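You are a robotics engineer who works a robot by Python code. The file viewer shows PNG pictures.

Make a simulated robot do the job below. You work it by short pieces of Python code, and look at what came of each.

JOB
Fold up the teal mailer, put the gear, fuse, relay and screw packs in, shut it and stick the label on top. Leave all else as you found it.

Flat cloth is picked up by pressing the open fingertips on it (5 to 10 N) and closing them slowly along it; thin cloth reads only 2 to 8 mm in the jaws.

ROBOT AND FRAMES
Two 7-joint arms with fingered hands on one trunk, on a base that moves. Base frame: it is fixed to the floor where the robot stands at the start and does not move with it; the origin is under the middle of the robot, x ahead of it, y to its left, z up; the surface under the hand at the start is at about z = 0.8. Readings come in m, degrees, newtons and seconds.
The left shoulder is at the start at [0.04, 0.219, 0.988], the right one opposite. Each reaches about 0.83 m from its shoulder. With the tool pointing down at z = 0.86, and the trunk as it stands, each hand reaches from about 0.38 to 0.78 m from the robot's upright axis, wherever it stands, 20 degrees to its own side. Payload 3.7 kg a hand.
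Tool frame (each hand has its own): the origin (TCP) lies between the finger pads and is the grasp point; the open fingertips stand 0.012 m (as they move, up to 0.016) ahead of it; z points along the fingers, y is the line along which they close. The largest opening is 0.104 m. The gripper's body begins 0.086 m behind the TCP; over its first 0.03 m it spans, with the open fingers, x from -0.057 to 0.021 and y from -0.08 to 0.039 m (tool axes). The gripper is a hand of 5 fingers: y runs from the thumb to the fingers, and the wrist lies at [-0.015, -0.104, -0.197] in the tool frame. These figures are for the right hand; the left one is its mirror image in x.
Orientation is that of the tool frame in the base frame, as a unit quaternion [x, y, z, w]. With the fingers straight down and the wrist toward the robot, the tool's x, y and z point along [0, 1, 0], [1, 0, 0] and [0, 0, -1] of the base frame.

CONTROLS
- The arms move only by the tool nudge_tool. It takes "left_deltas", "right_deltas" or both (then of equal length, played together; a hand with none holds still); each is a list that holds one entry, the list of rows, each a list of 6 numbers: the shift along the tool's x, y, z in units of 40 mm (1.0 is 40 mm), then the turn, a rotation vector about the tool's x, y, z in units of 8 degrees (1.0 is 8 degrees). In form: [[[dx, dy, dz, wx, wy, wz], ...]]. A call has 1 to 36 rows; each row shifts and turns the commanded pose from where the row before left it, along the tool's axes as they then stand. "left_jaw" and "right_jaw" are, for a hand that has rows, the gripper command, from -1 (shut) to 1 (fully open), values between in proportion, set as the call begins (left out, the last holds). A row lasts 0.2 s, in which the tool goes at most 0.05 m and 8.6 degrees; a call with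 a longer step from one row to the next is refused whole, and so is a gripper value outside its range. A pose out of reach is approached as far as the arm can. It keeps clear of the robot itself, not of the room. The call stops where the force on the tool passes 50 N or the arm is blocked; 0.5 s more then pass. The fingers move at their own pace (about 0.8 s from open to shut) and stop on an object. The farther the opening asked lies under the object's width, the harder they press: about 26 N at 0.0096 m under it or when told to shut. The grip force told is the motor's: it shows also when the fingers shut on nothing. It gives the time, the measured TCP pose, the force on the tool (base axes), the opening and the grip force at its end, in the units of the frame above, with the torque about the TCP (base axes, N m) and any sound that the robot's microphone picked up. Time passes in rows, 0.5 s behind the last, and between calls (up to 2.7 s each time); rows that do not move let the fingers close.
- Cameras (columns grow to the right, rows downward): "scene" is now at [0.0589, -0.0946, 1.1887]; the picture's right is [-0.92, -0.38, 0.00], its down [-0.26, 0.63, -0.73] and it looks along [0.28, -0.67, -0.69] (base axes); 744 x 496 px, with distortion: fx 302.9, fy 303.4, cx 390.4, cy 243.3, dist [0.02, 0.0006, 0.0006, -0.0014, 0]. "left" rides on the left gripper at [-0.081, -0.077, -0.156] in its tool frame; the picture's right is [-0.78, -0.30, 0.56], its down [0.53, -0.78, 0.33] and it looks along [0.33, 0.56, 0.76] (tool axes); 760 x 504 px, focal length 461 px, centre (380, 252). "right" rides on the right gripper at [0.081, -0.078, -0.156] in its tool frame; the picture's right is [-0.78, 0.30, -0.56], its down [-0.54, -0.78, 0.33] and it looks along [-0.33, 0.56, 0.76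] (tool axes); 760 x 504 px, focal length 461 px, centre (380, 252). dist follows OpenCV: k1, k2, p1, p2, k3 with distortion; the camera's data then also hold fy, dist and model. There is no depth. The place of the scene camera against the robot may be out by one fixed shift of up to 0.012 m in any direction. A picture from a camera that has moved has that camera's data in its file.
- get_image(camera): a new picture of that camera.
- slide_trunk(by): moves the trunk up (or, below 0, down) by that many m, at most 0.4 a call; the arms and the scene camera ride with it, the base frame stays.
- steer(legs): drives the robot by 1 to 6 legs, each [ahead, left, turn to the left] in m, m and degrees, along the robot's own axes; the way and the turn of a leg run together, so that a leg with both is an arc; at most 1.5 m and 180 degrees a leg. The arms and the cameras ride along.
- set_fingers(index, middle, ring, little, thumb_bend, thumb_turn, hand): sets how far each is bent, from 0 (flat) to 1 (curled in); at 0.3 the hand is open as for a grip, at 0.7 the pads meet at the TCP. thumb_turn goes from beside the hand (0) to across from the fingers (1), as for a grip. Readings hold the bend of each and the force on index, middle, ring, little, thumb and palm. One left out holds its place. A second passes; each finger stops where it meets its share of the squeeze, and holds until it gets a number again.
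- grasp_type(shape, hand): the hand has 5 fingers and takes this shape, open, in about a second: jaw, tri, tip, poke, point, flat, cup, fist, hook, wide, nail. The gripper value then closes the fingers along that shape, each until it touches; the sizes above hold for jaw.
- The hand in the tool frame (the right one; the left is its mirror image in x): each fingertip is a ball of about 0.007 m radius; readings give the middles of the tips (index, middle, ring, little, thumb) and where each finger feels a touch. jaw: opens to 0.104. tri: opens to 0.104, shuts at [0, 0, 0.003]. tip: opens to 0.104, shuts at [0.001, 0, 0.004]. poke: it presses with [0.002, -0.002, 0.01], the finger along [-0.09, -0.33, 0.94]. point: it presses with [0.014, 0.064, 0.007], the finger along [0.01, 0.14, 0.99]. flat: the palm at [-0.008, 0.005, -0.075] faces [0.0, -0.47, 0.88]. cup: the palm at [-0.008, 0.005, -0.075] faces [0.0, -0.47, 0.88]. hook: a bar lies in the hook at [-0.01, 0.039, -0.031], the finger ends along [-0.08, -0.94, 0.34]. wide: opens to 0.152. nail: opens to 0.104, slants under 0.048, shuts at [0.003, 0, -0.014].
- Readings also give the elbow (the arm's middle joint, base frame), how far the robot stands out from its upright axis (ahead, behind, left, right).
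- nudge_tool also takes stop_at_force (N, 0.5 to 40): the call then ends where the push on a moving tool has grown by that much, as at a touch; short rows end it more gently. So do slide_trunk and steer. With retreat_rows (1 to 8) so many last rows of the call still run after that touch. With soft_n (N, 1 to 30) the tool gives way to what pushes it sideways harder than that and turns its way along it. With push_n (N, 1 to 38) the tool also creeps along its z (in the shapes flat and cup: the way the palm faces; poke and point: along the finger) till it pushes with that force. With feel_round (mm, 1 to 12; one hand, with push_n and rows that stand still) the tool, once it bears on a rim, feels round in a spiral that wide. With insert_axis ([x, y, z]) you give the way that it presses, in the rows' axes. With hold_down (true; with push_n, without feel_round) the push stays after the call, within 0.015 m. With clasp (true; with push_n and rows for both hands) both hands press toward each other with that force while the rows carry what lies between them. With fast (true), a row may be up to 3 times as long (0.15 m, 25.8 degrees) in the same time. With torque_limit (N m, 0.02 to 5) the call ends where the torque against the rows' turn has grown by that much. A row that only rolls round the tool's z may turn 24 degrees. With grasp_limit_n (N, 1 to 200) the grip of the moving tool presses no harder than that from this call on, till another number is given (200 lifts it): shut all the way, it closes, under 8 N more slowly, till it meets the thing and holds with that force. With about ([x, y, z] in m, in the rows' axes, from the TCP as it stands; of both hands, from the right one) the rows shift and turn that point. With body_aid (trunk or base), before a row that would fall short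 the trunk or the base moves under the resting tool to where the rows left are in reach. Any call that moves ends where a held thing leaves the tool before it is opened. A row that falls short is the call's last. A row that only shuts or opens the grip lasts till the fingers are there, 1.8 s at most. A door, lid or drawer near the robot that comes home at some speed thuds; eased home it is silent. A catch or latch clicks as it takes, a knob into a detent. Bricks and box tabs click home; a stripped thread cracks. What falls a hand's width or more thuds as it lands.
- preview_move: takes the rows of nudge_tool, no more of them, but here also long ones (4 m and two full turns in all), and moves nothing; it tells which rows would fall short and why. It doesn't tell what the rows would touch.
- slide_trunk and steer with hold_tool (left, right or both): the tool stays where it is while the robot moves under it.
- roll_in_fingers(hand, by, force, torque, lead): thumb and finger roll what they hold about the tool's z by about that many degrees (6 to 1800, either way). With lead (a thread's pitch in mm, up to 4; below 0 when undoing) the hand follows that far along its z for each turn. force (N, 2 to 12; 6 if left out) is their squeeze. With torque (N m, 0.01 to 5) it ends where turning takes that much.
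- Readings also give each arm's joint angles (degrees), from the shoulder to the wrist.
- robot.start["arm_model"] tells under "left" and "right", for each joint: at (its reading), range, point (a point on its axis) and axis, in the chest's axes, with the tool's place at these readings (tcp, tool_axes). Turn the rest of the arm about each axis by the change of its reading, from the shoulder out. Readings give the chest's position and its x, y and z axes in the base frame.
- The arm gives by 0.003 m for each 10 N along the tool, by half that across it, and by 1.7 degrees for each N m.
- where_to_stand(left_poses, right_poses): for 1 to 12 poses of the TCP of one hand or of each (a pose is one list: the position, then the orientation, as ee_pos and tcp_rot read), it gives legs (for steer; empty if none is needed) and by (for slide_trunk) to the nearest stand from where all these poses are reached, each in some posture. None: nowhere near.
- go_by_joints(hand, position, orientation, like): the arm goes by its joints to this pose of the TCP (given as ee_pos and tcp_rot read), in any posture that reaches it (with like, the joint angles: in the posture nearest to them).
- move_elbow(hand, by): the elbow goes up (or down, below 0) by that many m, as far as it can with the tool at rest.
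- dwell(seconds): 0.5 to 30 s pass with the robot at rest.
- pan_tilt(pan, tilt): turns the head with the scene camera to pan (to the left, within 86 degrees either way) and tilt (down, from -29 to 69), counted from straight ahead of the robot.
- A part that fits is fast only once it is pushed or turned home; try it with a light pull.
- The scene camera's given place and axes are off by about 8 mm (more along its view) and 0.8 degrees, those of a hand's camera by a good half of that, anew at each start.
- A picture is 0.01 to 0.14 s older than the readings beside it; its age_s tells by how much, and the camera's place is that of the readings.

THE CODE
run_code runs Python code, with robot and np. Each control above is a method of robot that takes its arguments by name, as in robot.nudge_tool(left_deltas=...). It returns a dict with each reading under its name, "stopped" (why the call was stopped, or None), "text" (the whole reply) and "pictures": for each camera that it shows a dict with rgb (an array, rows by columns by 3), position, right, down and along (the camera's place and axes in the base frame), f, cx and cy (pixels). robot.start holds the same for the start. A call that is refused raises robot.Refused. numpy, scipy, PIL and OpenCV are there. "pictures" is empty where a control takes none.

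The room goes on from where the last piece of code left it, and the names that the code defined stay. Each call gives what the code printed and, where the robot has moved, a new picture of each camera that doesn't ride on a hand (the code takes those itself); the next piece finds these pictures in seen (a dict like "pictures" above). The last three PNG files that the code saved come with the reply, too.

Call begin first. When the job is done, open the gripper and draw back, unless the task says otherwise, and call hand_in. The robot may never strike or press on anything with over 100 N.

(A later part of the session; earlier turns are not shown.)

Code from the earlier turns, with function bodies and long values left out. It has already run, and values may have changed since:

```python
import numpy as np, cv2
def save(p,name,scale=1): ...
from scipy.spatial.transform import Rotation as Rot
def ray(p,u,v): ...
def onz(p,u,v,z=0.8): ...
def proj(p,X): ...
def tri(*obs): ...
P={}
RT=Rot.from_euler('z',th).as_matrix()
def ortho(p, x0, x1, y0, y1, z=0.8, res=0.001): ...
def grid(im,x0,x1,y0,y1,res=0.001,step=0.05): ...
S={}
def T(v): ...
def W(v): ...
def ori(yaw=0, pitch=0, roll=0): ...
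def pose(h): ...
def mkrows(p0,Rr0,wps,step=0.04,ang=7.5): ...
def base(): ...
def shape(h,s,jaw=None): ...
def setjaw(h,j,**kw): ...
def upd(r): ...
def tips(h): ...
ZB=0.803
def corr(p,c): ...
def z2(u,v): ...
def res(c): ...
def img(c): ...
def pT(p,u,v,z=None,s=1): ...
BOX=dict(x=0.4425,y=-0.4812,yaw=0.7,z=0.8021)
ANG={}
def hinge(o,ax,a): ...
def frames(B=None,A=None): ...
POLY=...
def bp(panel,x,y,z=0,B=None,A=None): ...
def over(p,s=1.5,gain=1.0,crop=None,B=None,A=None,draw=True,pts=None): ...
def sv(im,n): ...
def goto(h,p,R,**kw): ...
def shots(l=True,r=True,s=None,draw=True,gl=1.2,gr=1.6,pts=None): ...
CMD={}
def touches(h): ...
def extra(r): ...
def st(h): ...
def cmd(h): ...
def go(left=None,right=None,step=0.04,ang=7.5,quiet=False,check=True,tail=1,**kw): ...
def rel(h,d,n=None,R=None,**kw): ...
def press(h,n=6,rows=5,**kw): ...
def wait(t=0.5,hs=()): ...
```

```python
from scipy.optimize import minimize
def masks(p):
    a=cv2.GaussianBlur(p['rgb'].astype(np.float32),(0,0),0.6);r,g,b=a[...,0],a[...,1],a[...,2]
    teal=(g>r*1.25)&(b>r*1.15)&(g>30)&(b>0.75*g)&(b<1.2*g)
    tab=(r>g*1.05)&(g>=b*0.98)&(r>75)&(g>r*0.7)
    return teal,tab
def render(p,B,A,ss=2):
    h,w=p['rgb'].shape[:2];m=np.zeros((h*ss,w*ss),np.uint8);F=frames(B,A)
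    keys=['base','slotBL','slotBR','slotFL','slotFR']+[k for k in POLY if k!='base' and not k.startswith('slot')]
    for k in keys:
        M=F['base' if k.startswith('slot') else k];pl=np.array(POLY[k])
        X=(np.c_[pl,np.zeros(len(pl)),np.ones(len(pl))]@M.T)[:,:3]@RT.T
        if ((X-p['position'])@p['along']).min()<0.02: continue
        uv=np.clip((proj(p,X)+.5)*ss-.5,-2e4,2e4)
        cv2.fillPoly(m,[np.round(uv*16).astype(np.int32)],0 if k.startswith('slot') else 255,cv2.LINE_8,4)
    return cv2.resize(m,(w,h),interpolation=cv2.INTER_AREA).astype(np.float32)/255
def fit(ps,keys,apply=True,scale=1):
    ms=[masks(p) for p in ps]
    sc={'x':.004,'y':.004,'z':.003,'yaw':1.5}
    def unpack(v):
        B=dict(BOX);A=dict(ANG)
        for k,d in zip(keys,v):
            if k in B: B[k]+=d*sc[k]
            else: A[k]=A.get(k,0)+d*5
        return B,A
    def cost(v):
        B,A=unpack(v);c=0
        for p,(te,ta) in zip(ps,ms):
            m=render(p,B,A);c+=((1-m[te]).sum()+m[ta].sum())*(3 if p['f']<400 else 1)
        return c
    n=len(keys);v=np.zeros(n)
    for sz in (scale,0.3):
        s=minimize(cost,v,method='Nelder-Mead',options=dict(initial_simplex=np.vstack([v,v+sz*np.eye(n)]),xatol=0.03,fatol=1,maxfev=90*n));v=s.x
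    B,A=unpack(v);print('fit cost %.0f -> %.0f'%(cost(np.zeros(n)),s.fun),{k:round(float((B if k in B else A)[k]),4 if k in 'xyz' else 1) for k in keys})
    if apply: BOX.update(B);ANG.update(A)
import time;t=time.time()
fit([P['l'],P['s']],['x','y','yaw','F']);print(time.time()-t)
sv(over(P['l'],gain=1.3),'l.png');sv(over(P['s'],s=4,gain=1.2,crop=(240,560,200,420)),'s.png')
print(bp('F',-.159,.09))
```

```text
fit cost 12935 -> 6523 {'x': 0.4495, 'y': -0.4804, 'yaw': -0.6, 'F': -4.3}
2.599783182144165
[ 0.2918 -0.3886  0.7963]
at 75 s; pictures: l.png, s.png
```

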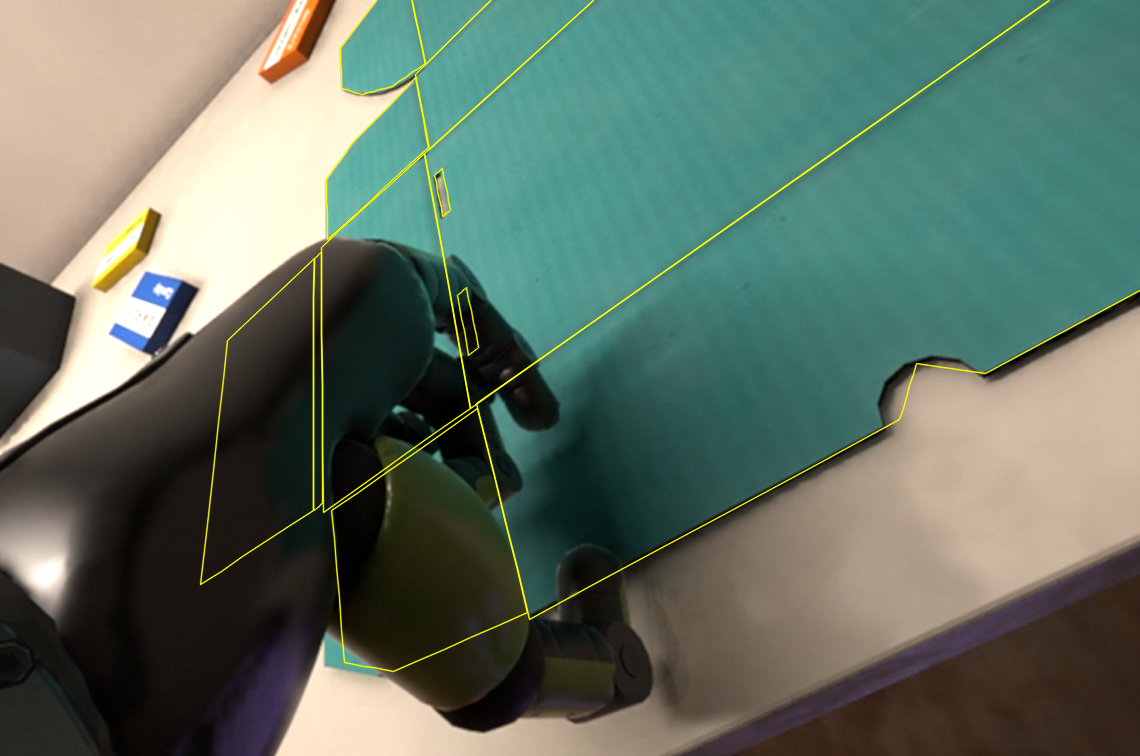

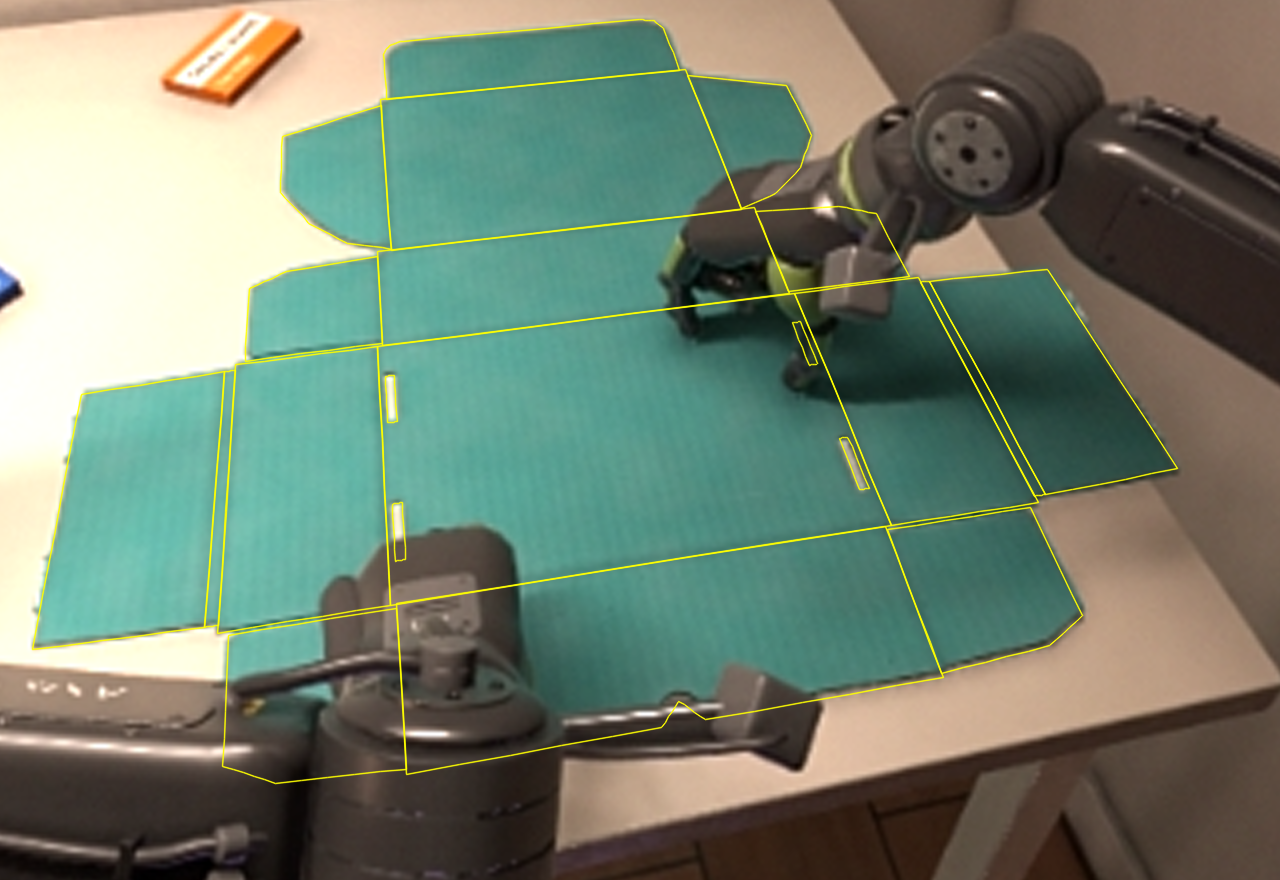

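```python
POLY['F']=[(-.082,-.122),(-.159,-.122)]+[(-.159+.0115*np.sin(a),-.0115*np.cos(a)) for a in np.linspace(0,np.pi,7)]+[(-.159,.122),(-.082,.122)]
ANG['F']=2
fit([P['l'],P['s']],['x','y','yaw'])
press('right',14,6)
def tipgo(h,i,wps,R=None,**kw):
    """move so that fingertip i (as now bent) follows the waypoints"""
    t=np.array(S[h+'_fingertips'][i]) if isinstance(i,int) else np.array(i);out=[];Rc=cmd(h)[1] if R is None else R
    if not isinstance(wps,list) or np.isscalar(wps[0]): wps=[wps]
    for w in wps:
        if isinstance(w,tuple):
            Rc=w[1] if w[1] is not None else Rc;out.append((np.array(w[0])-Rc@t,Rc)+tuple(w[2:]))
        else: out.append((np.array(w)-Rc@t,Rc))
    r=go(**{h:out},**kw)
    if not kw.get('quiet'): print('     tip',pose(h)[0]+pose(h)[1]@(np.array(S[h+'_fingertips'][i]) if isinstance(i,int) else t))
    return r
tipgo('left',4,[([0.275,-0.3926,0.818],None,2),([0.276,-0.3926,0.809],None,4)])
tipgo('left',4,[([0.283,-0.3926,0.809],None,4)])
P['la']=img('left')
tipgo('left',4,[([0.288,-0.3926,0.809],None,4)])
P['lb']=img('left')
tipgo('left',4,[([0.289,-0.3926,0.814],None,4)])
P['lc']=img('left')
sv(np.vstack([over(P[k],s=2.5,gain=1.8,crop=(300,760,220,440),draw=False) for k in('la','lb','lc')]),'l.png')
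```

```text
fit cost 9891 -> 6710 {'x': 0.4458, 'y': -0.4795, 'yaw': -1.1}
R p[ 0.4802 -0.558   0.8156] z[ 0.01  0.   -1.  ] y[0.71 0.71 0.01] F[-0.9 -0.5 14.5] w0.0516 ff[6.3, 0.1, 0.1, 0.0, 8.3, 0.1] el[ 0.17 -0.8   0.99] q[56, 44, -57, 88, 72, -58, -10]
     touch [(0, array([0.003 , 0.0344, 0.0121]), array([ 0.5025, -0.5316,  0.8038])), (4, array([ 0.0028, -0.0389,  0.0126]), array([ 0.4508, -0.5835,  0.8027]))]
L p[ 0.303  -0.3911  0.7959] err[-0.  -1.4 -0.7] z[ 0.11 -0.   -0.99] y[0.99 0.   0.11] F[0.1 0.4 0.3] w0.0359 ff[0.0, 0.1, 0.0, 0.1, 0.0, 0.0] el[ 0.24 -0.09  1.  ] q[67, 15, -98, 120, 22, -100, 103]
     tip [ 0.2759 -0.394   0.8082]
L p[ 0.3094 -0.3897  0.7952] err[-0.6  0.  -1.4] z[ 0.1   0.   -0.99] y[0.99 0.   0.1 ] F[-1.9  0.1 -0.1] w0.0368 ff[0.1, 0.1, 0.0, 0.0, 3.0, 0.0] el[ 0.25 -0.09  1.  ] q[68, 15, -99, 119, 23, -99, 103]
     touch [(4, array([ 0.0021, -0.0243, -0.0082]), array([ 0.2844, -0.3877,  0.8008]))]
     tip [ 0.2813 -0.3897  0.8072]
L p[ 0.3148 -0.3921  0.7956] err[-1.2  0.7 -1.4] z[ 0.1   0.   -0.99] y[0.99 0.   0.1 ] F[-5.9  2.9  2.1] w0.0368 ff[0.0, 0.0, 0.1, 0.0, 6.8, 0.0] el[ 0.24 -0.09  1.  ] q[68, 15, -98, 118, 23, -98, 102]
     touch [(4, array([ 0.0031, -0.024 , -0.007 ]), array([ 0.2902, -0.389 ,  0.8001]))]
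     tip [ 0.2867 -0.392   0.8076]
L p[ 0.3162 -0.3919  0.7996] err[-0.9  0.8 -2.4] z[ 0.1   0.   -0.99] y[ 0.99 -0.    0.1 ] F[-4.2  2.3 -0.4] w0.0364 ff[0.1, 0.0, 0.0, 0.0, 4.3, 0.0] el[ 0.24 -0.09  1.  ] q[69, 15, -98, 118, 24, -98, 102]
     touch [(4, array([ 0.0009, -0.0213, -0.0071]), array([ 0.2943, -0.391 ,  0.8045]))]
     tip [ 0.2875 -0.3943  0.8122]
at 83 s; pictures: scene, l.png
```

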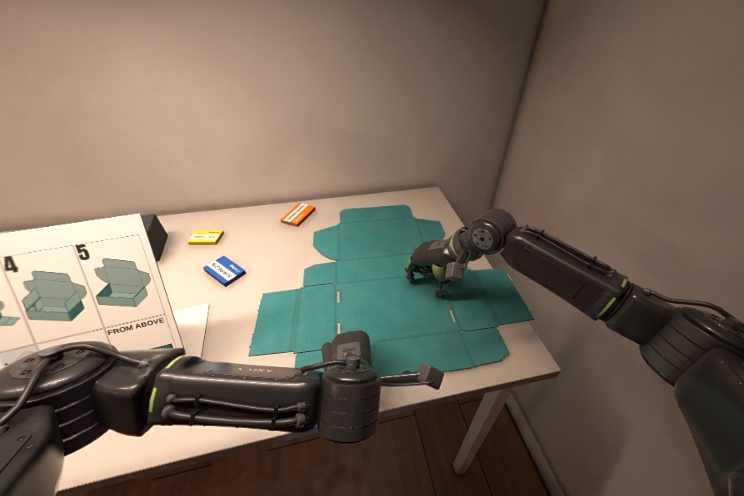

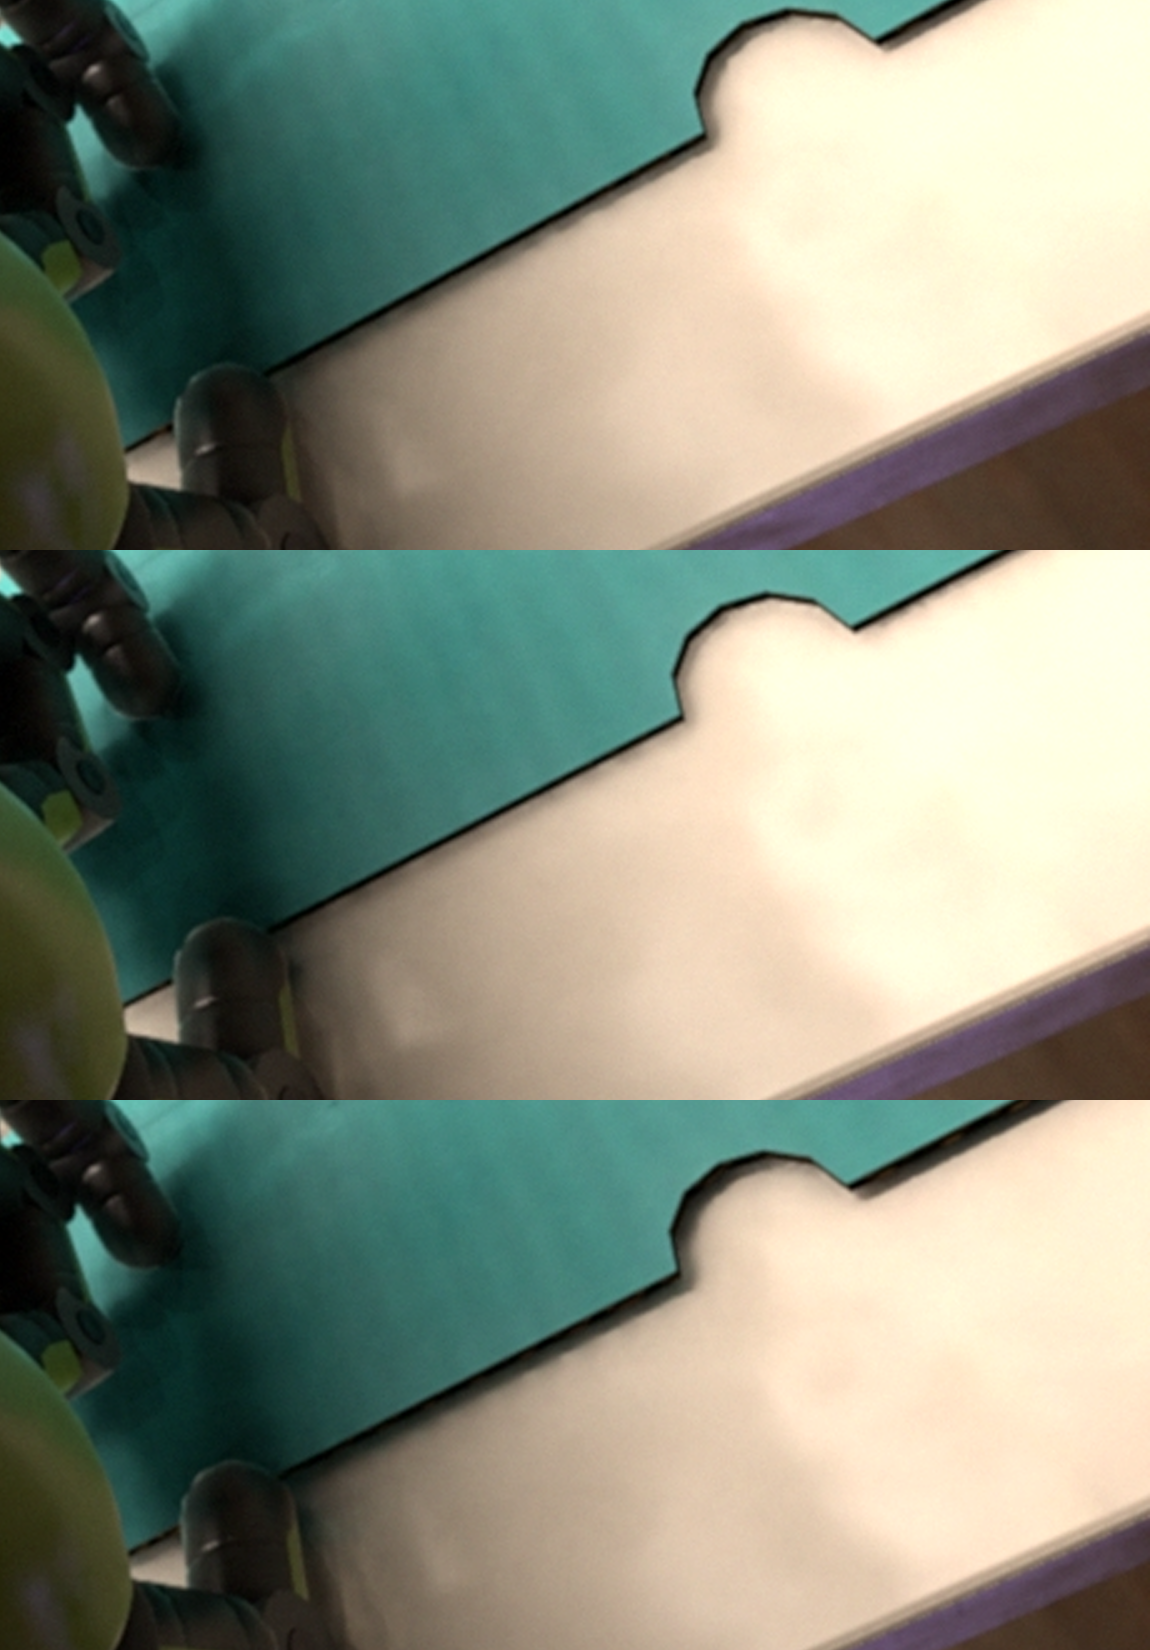

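```python
tl=np.array([0.0009,-0.0213,-0.0071])
p,R=cmd('left');c=p+R@tl;print(c)
hx,hz=0.3713,0.802
r0=np.hypot(c[0]-hx,c[2]-hz);a0=np.degrees(np.arctan2(c[2]-hz,hx-c[0]));print(r0,a0)
def arcF(angs,rs,y): return [(np.array([hx-r*np.cos(np.radians(a)),y,hz+r*np.sin(np.radians(a))]),None,1) for a,r in zip(angs,rs)]
tipgo('left',tl,arcF(np.linspace(a0,16,7)[1:],np.linspace(r0,r0-0.001,7)[1:],c[1]))
P['la']=img('left')
tipgo('left',tl,arcF(np.linspace(16,30,7)[1:],np.linspace(r0-0.001,r0-0.002,7)[1:],c[1]))
shots(r=False,s=(220,560,200,430),draw=False)
```

```text
[ 0.2951 -0.3918  0.8069]
0.07630686625967059 3.6692138055976744
L p[ 0.3203 -0.3939  0.8163] err[-0.5 -1.2 -1.5] z[ 0.11 -0.   -0.99] y[0.99 0.   0.11] F[-0.3 -0.2 -0.2] w0.0361 ff[0.0, 0.1, 0.0, 0.0, 0.1, 0.0] el[ 0.25 -0.09  1.01] q[70, 15, -96, 119, 26, -100, 101]
     tip [ 0.2984 -0.393   0.8211]
L p[ 0.3301 -0.3935  0.8341] err[ 1.2 -0.7 -0.1] z[ 0.11 -0.   -0.99] y[0.99 0.   0.11] F[ 0.7  0.4 -0.9] w0.0361 ff[0.0, 0.1, 0.0, 0.0, 0.0, 0.0] el[ 0.25 -0.09  1.02] q[72, 15, -93, 118, 28, -100, 99]
     tip [ 0.3082 -0.3927  0.8389]
at 87 s; pictures: scene, l.png, s.png
```

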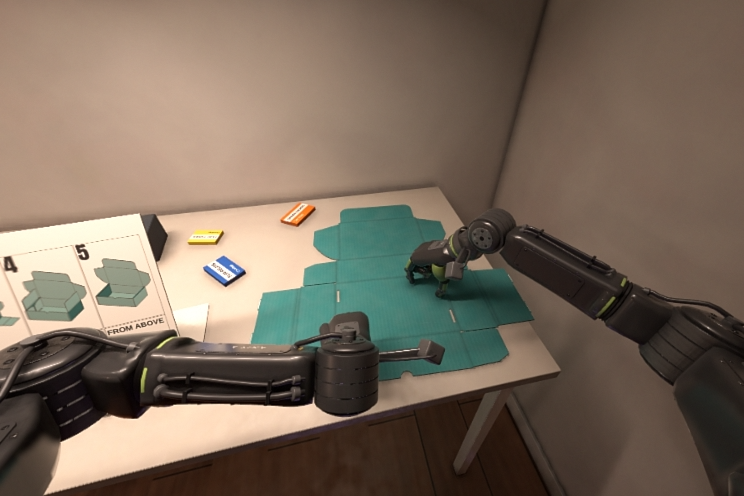

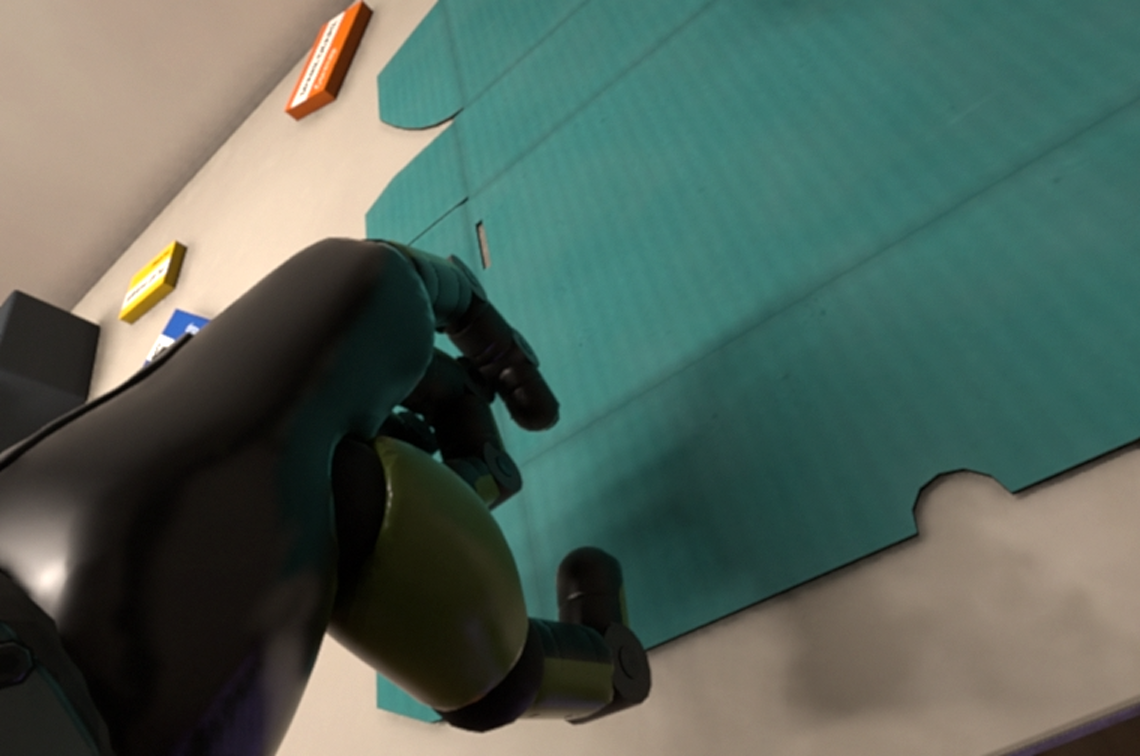

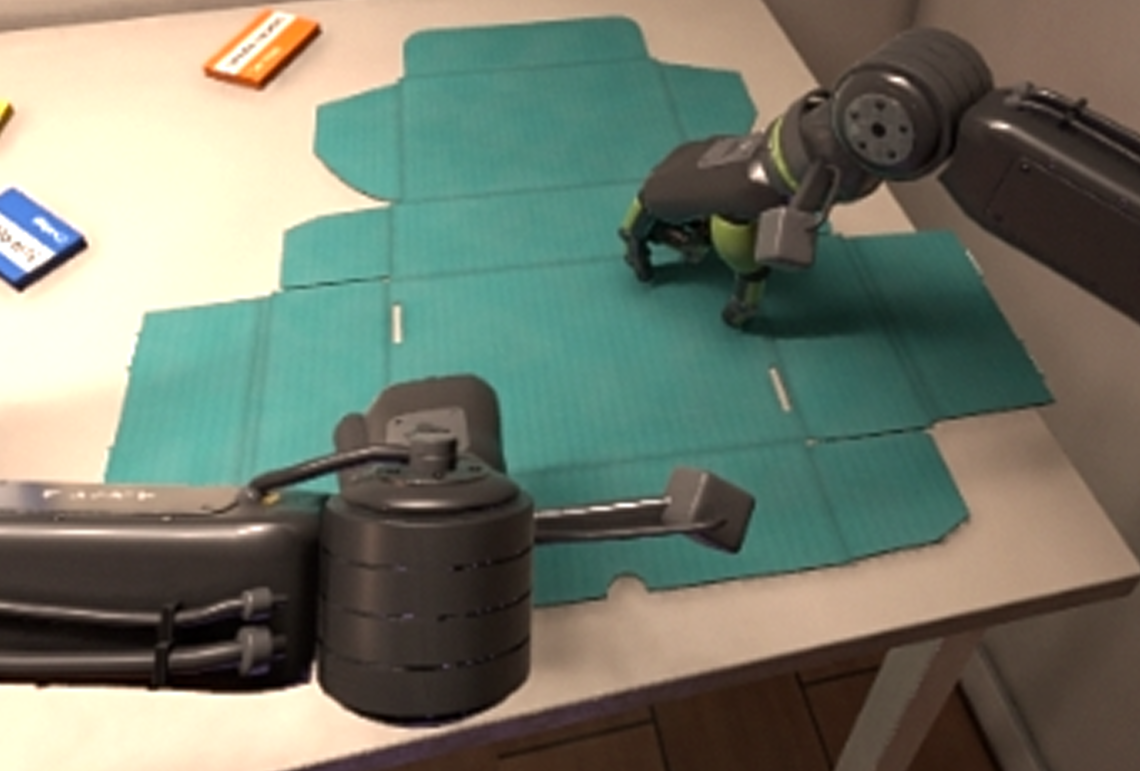

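```python
ANG['F']=0
fit([P['l'],P['s']],['x','y','yaw'])
go(left=([0.36,-0.30,0.93],ori(-10,6)))
r=upd(robot.set_fingers(index=0.1,hand='left'));print(S['left_fingertips'],S['left_bend'])
def drag(h,dx,dy,dyaw=0,n=6,about=None,rows=None):
    p,R=pose(h);CMD.pop(h,None)
    c=np.array([BOX['x'],BOX['y'],p[2]]) if about is None else np.array([about[0],about[1],p[2]])
    k=rows or max(3,int(np.ceil(max(np.hypot(dx,dy)/0.008,abs(dyaw)/2.5))))
    w=[]
    for i in range(1,k+1):
        Q=Rot.from_euler('z',dyaw*i/k,degrees=True).as_matrix()
        w.append((c+Q@(p-c)+np.array([dx,dy,0])*i/k,Q@R,1))
    r=go(**{h:w},push_n=n,hold_down=True)
    Q=Rot.from_euler('z',dyaw,degrees=True).as_matrix();b=c+Q@(np.array([BOX['x'],BOX['y'],p[2]])-c)
    BOX['x']=b[0]+dx;BOX['y']=b[1]+dy;BOX['yaw']+=dyaw
    return r
drag('right',0.357-BOX['x'],-0.48-BOX['y'],0.6-BOX['yaw'],n=7)
shots(r=False,s=(220,600,200,450))
```

```text
fit cost 19129 -> 7121 {'x': 0.4527, 'y': -0.4792, 'yaw': -2.7}
L p[ 0.3593 -0.3021  0.9281] err[-0.7 -2.1 -1.9] z[ 0.1  -0.02 -0.99] y[ 0.98 -0.17  0.1 ] F[ 0.2 -0.3  0.3] w0.0361 ff[0.0, 0.1, 0.0, 0.0, 0.1, 0.0] el[0.22 0.03 1.08] q[82, 37, -83, 128, 44, -87, 79]
[[-0.0079, 0.0527, -0.0057], [0.0099, -0.0044, -0.0468], [0.0249, -0.0072, -0.0558], [0.0357, -0.0074, -0.0617], [-0.0014, -0.0257, -0.0154]] [0.37, 0.93, 0.95, 0.96, 0.42, 1.0]
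R p[ 0.3905 -0.5579  0.8151] z[ 0.01  0.   -1.  ] y[0.67 0.74 0.  ] F[ 2.6 -0.5  7.2] w0.0515 ff[1.0, 0.0, 0.0, 0.0, 6.4, 0.0] el[ 0.11 -0.84  1.  ] q[47, 56, -56, 110, 69, -57, -2]
     touch [(0, array([0.0026, 0.035 , 0.0118]), array([ 0.412 , -0.53  ,  0.8035])), (4, array([ 0.0014, -0.0372,  0.0121]), array([ 0.3647, -0.5846,  0.8028]))]
at 93 s; pictures: scene, l.png, s.png
```

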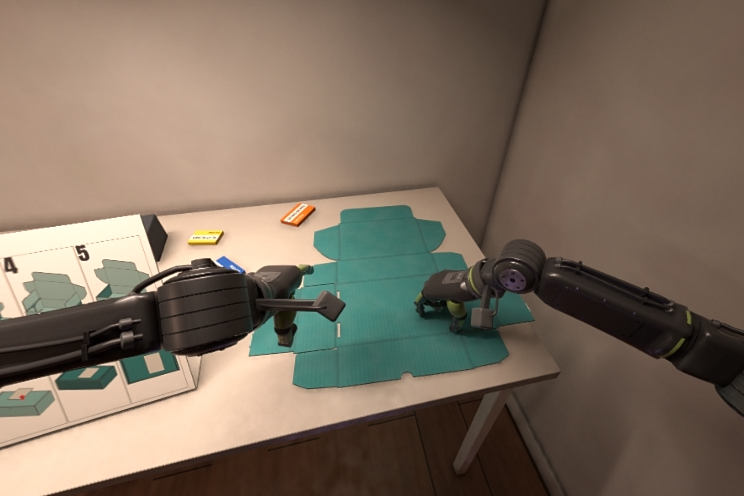

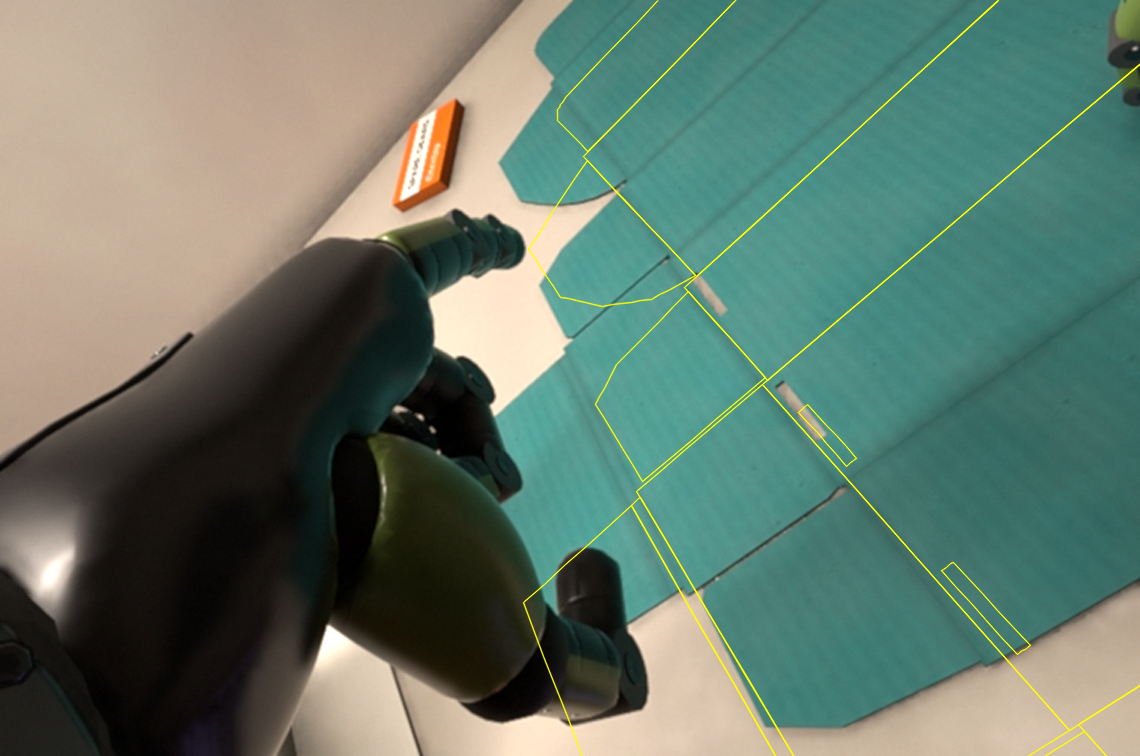

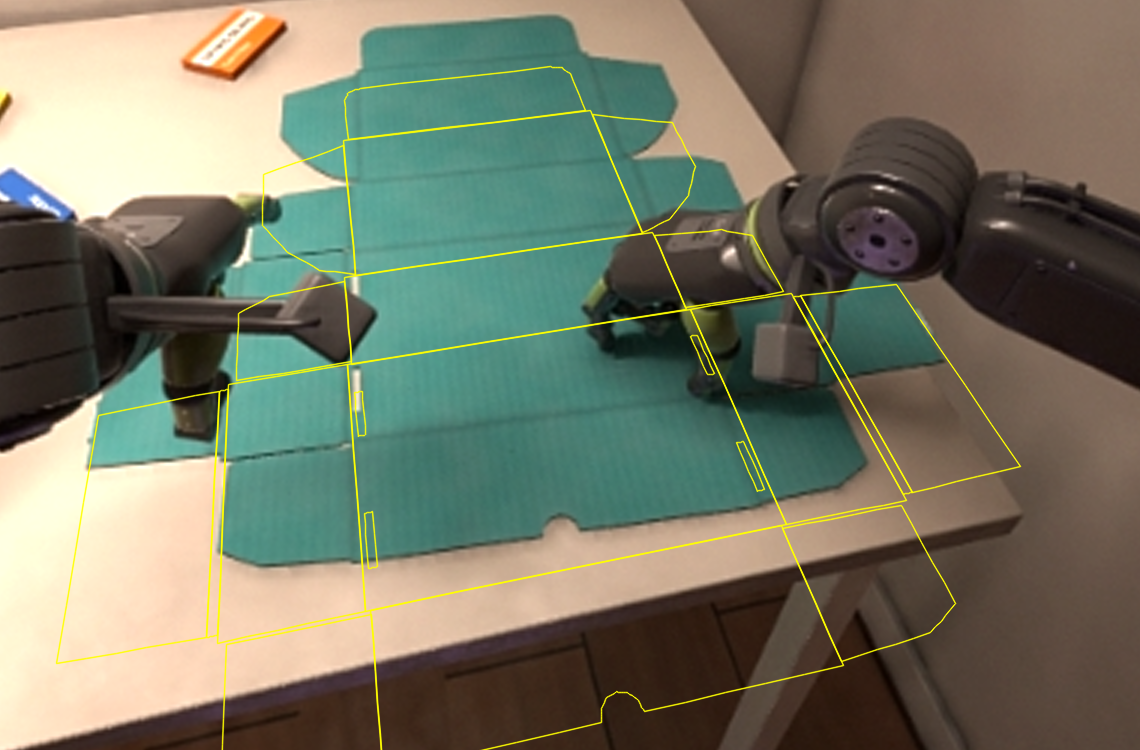

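```python
BOX.update(x=0.4527,y=-0.4792,yaw=-2.7)
fit([P['l'],P['s']],['x','y','yaw'])
rel('right',[0,0,0.04],quiet=True)
shape('right','wide',0.75);print(S['right_fingertips'],S['right_width'])
go(left=([0.36,-0.22,1.0],ori(-10,6)),quiet=True)
goto('right',[0.47,-0.50,0.85],ori(60,0))
z=np.array(S['right_fingertips'])[:,2].max()
goto('right',[0.47,-0.50,ZB+z+0.007+0.003],ori(60,0))
press('right',8,10)
print(tips('right'))
shots(l=False,s=(220,600,200,450),draw=False)
```

```text
fit cost 13079 -> 12826 {'x': 0.4522, 'y': -0.4795, 'yaw': -2.7}
[[0.0062, 0.0733, -0.0059], [-0.0111, 0.0738, -0.0044], [-0.0273, 0.0742, -0.0088], [-0.0428, 0.0695, -0.0288], [-0.0005, -0.0731, -0.0075]] 0.1319
R p[ 0.467  -0.4989  0.8439] err[-3.   1.1 -6.1] z[-0.01 -0.   -1.  ] y[ 0.5   0.87 -0.01] F[-1.2 -0.2  0. ] w0.1321 ff[0.1, 0.0, 0.0, 0.0, 0.0, 0.0] el[ 0.2  -0.77  1.  ] q[60, 38, -57, 86, 78, -66, -21]
R p[ 0.4666 -0.4994  0.8046] err[-3.4  0.6 -4. ] z[-0.  0. -1.] y[0.5  0.87 0.  ] F[-0.6 -1.1  3.2] w0.1325 ff[0.0, 4.0, 0.1, 0.0, 0.0, 0.0] el[ 0.19 -0.77  0.98] q[56, 37, -58, 84, 77, -62, -24]
     touch [(1, array([-0.0109,  0.0774,  0.0017]), array([ 0.5148, -0.4379,  0.803 ]))]
R p[ 0.4682 -0.5002  0.804 ] z[ 0.    0.01 -1.  ] y[0.5  0.87 0.01] F[-2.4 -1.6  8. ] w0.1319 ff[0.0, 7.7, 0.1, 0.0, 0.7, 0.0] el[ 0.19 -0.77  0.98] q[55, 37, -57, 84, 77, -61, -25]
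     touch [(1, array([-0.0111,  0.0767,  0.0021]), array([ 0.5161, -0.4393,  0.8029])), (4, array([ 0.0002, -0.0742, -0.0005]), array([ 0.4311, -0.5645,  0.8035]))]
[[ 0.4994 -0.4337  0.8109]
 [ 0.5146 -0.4419  0.8093]
 [ 0.5289 -0.4497  0.8137]
 [ 0.5399 -0.4617  0.8335]
 [ 0.4311 -0.5644  0.8103]]
at 101 s; pictures: scene, r.png, s.png
```

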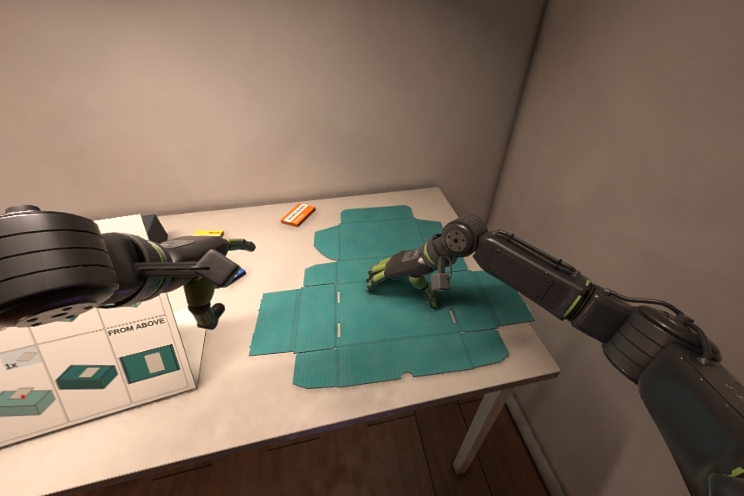

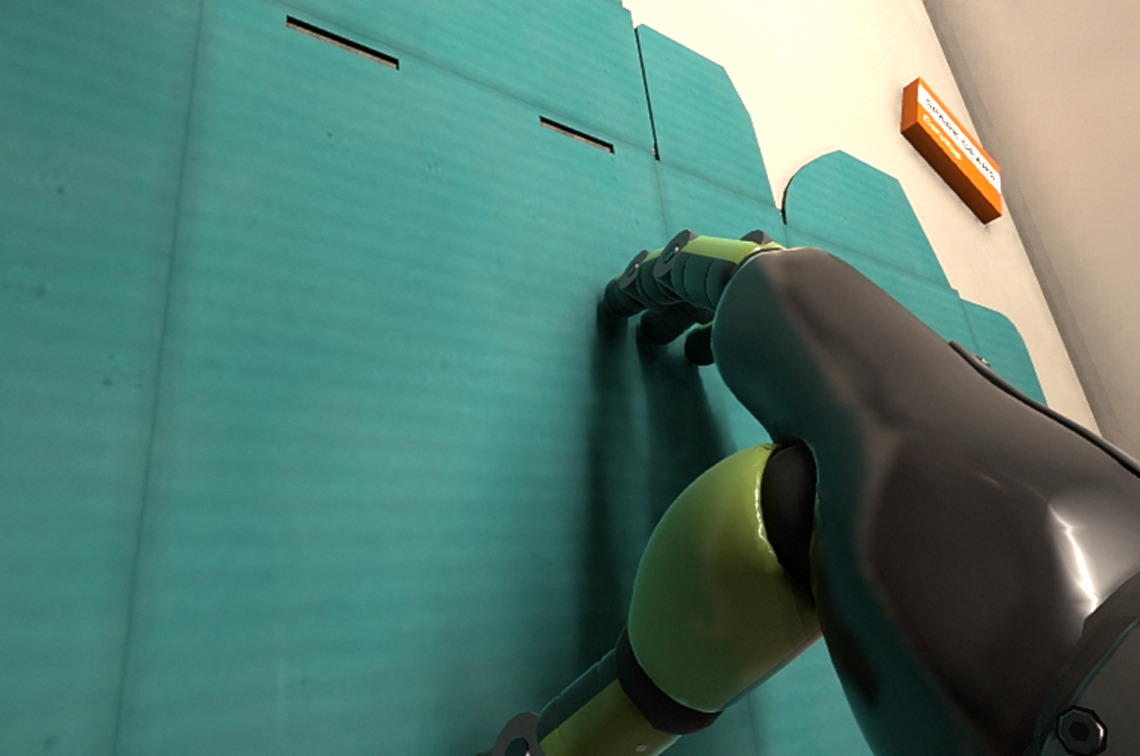

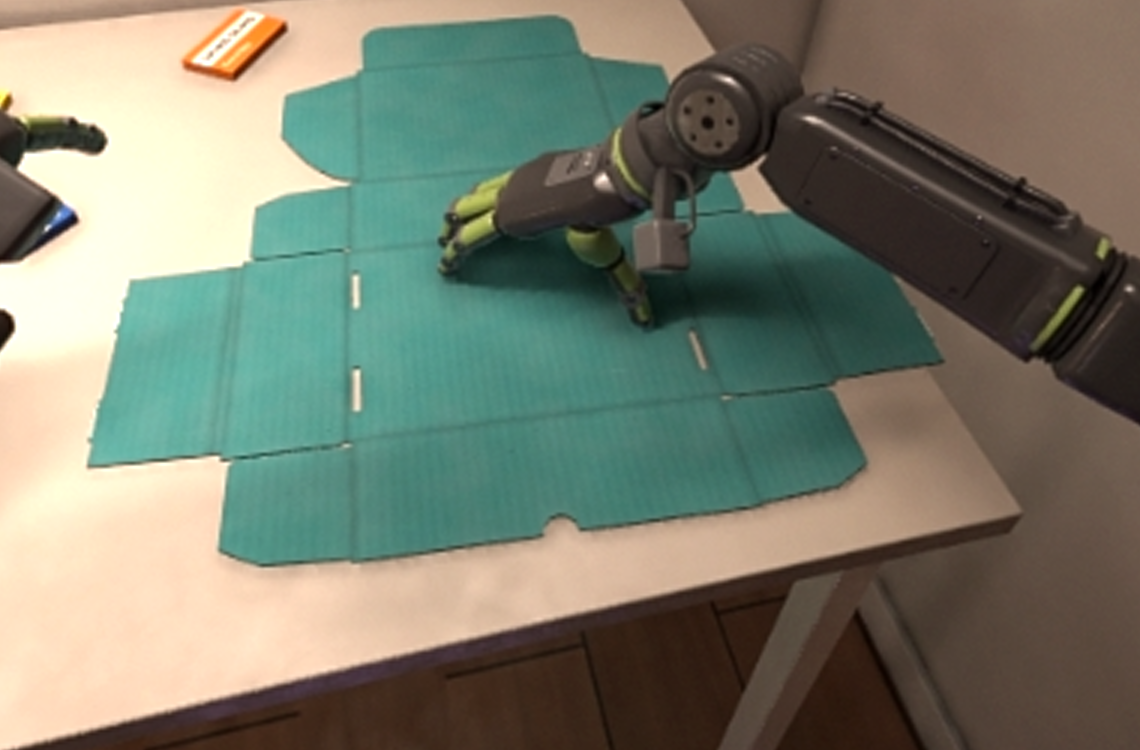

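```python
p,R=pose('right')
go(right=(p,R@Rot.from_euler('x',-1.2,degrees=True).as_matrix(),3),push_n=8,hold_down=True)
drag('right',0.357-BOX['x'],-0.48-BOX['y'],0.6-BOX['yaw'],n=8)
shots(l=True,r=False,s=(220,600,200,450))
```

```text
R p[ 0.4683 -0.4997  0.8036] z[ 0.01  0.02 -1.  ] y[0.5  0.87 0.02] F[-1.7 -0.1  7.3] w0.132 ff[0.1, 5.1, 0.2, 0.0, 2.5, 0.0] el[ 0.19 -0.77  0.98] q[55, 37, -57, 84, 77, -61, -25]
     touch [(1, array([-0.01  ,  0.0771,  0.0015]), array([ 0.5154, -0.4378,  0.8038])), (4, array([ 0.0001, -0.0754, -0.0007]), array([ 0.4306, -0.565 ,  0.8026]))]
R p[ 0.3748 -0.5     0.8031] z[ 0.01  0.02 -1.  ] y[0.45 0.89 0.02] F[ 1.2 -1.3  8.7] w0.132 ff[0.0, 5.1, 0.1, 0.0, 4.6, 0.0] el[ 0.14 -0.81  0.97] q[47, 48, -57, 107, 73, -59, -15]
     touch [(1, array([-0.0095,  0.0767,  0.0016]), array([ 0.4178, -0.4357,  0.8029])), (4, array([ 0.0007, -0.0741, -0.0012]), array([ 0.3409, -0.5658,  0.803 ]))]
at 106 s; pictures: scene, l.png, s.png
```

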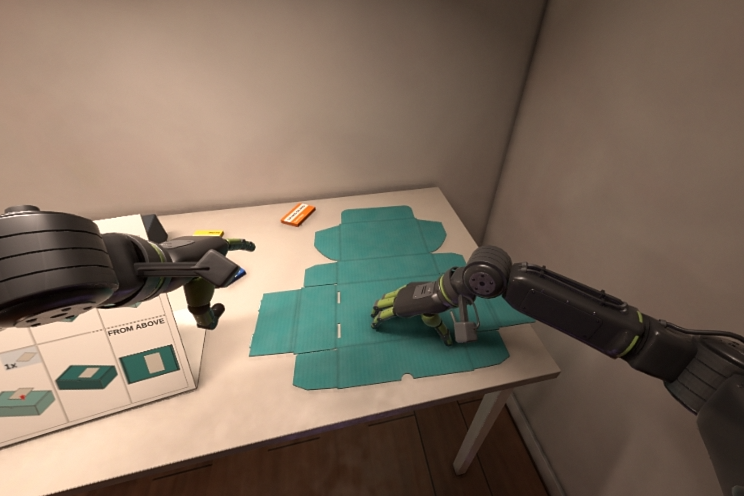

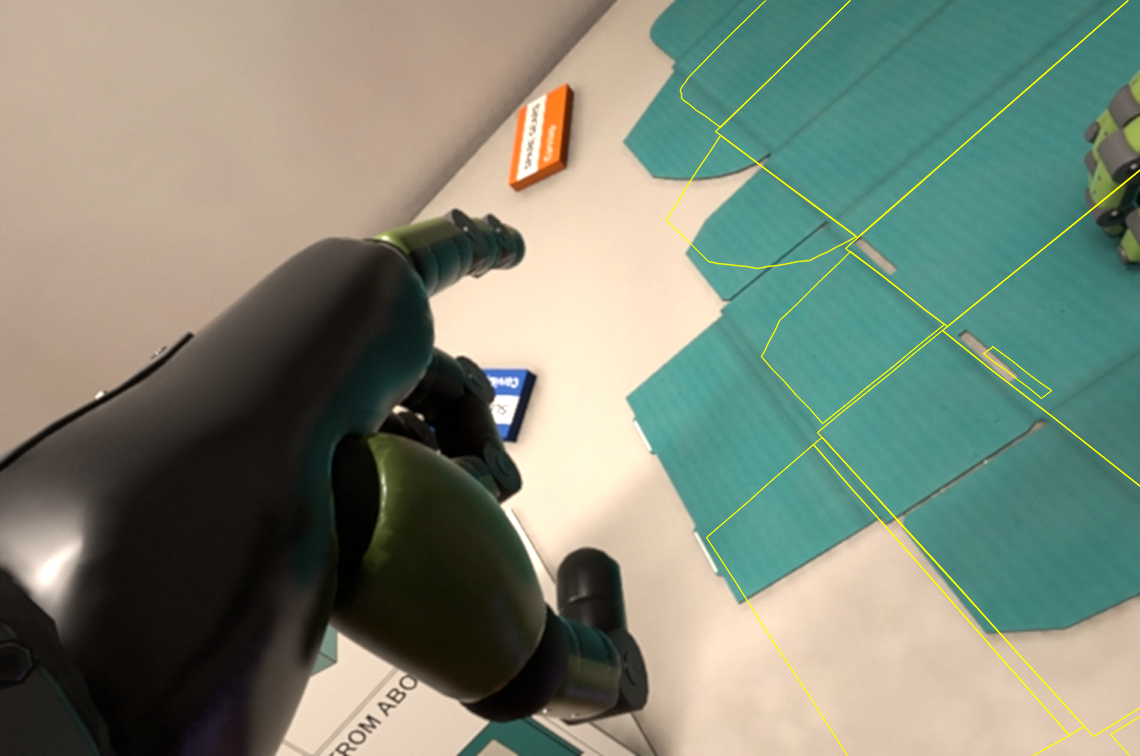

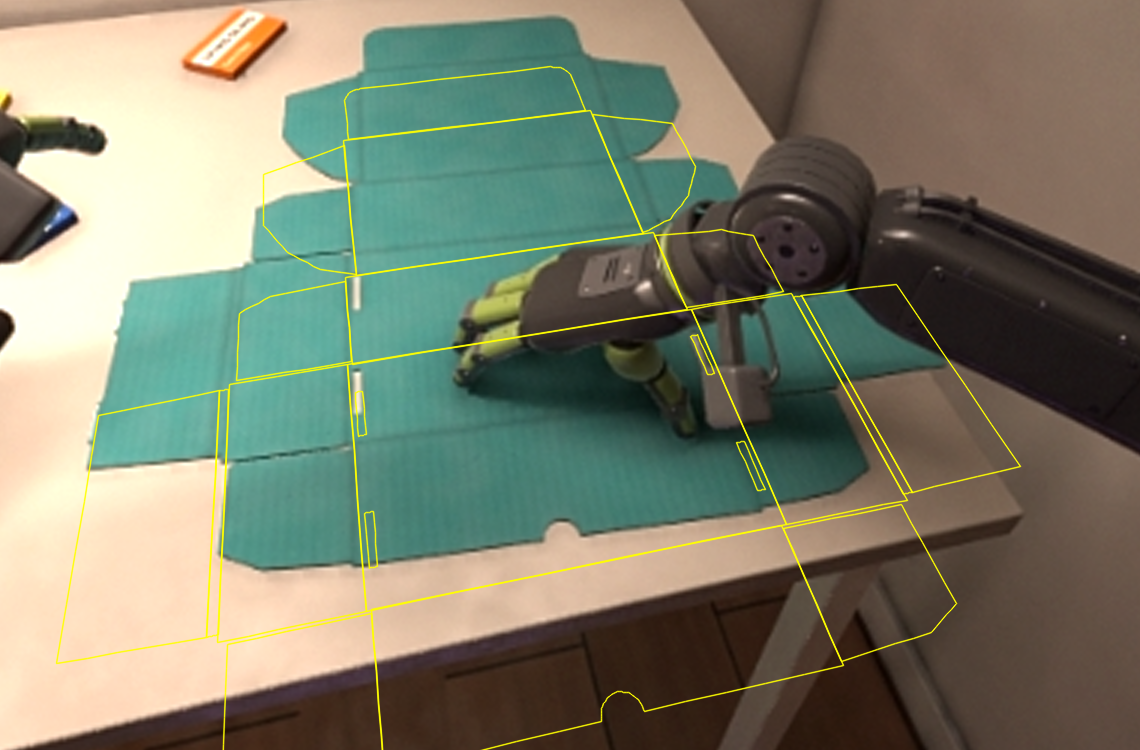

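```python
BOX.update(x=0.4522,y=-0.4795,yaw=-2.7)
def resync(h):
    wait(0.5);CMD.pop(h,None)
rel('right',[0,0,0.05],quiet=True);resync('right')
shape('right','flat');print(S['right_fingertips'],S['right_bend'])
Rh=ori(25,8)
tipgo('right',1,[([0.53,-0.48,0.85],Rh),([0.53,-0.48,0.814],Rh)])
print(tips('right'))
ax=list(Rh.T@np.array([0,0,-1.]))
try: press('right',6,10,insert_axis=ax)
except Exception as e: print(e); press('right',6,10)
p,R=pose('right')
go(right=(p+[-0.03,0,0],R,6),push_n=6,hold_down=True)
print(tips('right'))
P['s']=img('scene');P['l']=img('left')
fit([P['l'],P['s']],['x','y','yaw'],scale=3)
shots(l=True,r=False,s=(220,600,200,450))
```

```text
[[0.0109, 0.0947, -0.0236], [-0.0105, 0.1058, -0.0176], [-0.0313, 0.0966, -0.0231], [-0.0529, 0.0707, -0.0307], [0.0508, 0.0495, -0.0447]] [0.01, 0.01, 0.01, 0.06, 0.34, 0.15]
R p[ 0.4319 -0.5144  0.7845] err[-0.9 -0.7  2.7] z[ 0.13  0.06 -0.99] y[0.9  0.42 0.14] F[ 0.5 -0.5 -0.8] w0.0962 ff[0.0, 0.0, 0.0, 0.1, 0.0, 0.0] el[ 0.12 -0.8   0.94] q[38, 44, -52, 109, 35, -57, 31]
     tip [ 0.5284 -0.481   0.8186]
[[ 0.5102 -0.4658  0.8222]
 [ 0.5284 -0.481   0.8186]
 [ 0.5305 -0.5033  0.8218]
 [ 0.5165 -0.5344  0.8271]
 [ 0.4593 -0.4572  0.8394]]
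R p[ 0.4309 -0.5149  0.7693] z[ 0.14  0.07 -0.99] y[0.89 0.42 0.16] F[-0.2 -0.4  4.8] w0.0962 ff[0.2, 3.9, 0.2, 0.0, 0.1, 0.0] el[ 0.12 -0.8   0.93] q[36, 44, -53, 108, 32, -54, 31]
     touch [(0, array([ 0.0113,  0.0954, -0.0183]), array([ 0.5087, -0.4659,  0.8026])), (1, array([-0.0102,  0.1075, -0.0167]), array([ 0.5289, -0.4801,  0.8029]))]
R p[ 0.403  -0.5154  0.7715] z[ 0.15  0.07 -0.99] y[0.89 0.42 0.16] F[ 0.5 -1.1  6. ] w0.0 ff[0.0, 6.1, 0.1, 0.0, 0.0, 0.1] el[ 0.1  -0.81  0.93] q[32, 47, -52, 114, 29, -55, 35]
     touch [(1, array([-0.01  ,  0.1048, -0.015 ]), array([ 0.4987, -0.4816,  0.8033]))]
[[ 0.4807 -0.4667  0.8108]
 [ 0.4991 -0.4816  0.8077]
 [ 0.4998 -0.5053  0.8099]
 [ 0.4867 -0.5358  0.8157]
 [ 0.4295 -0.4586  0.8272]]
fit cost 17028 -> 14519 {'x': 0.4481, 'y': -0.4793, 'yaw': -2.8}
at 114 s; pictures: scene, l.png, s.png
```

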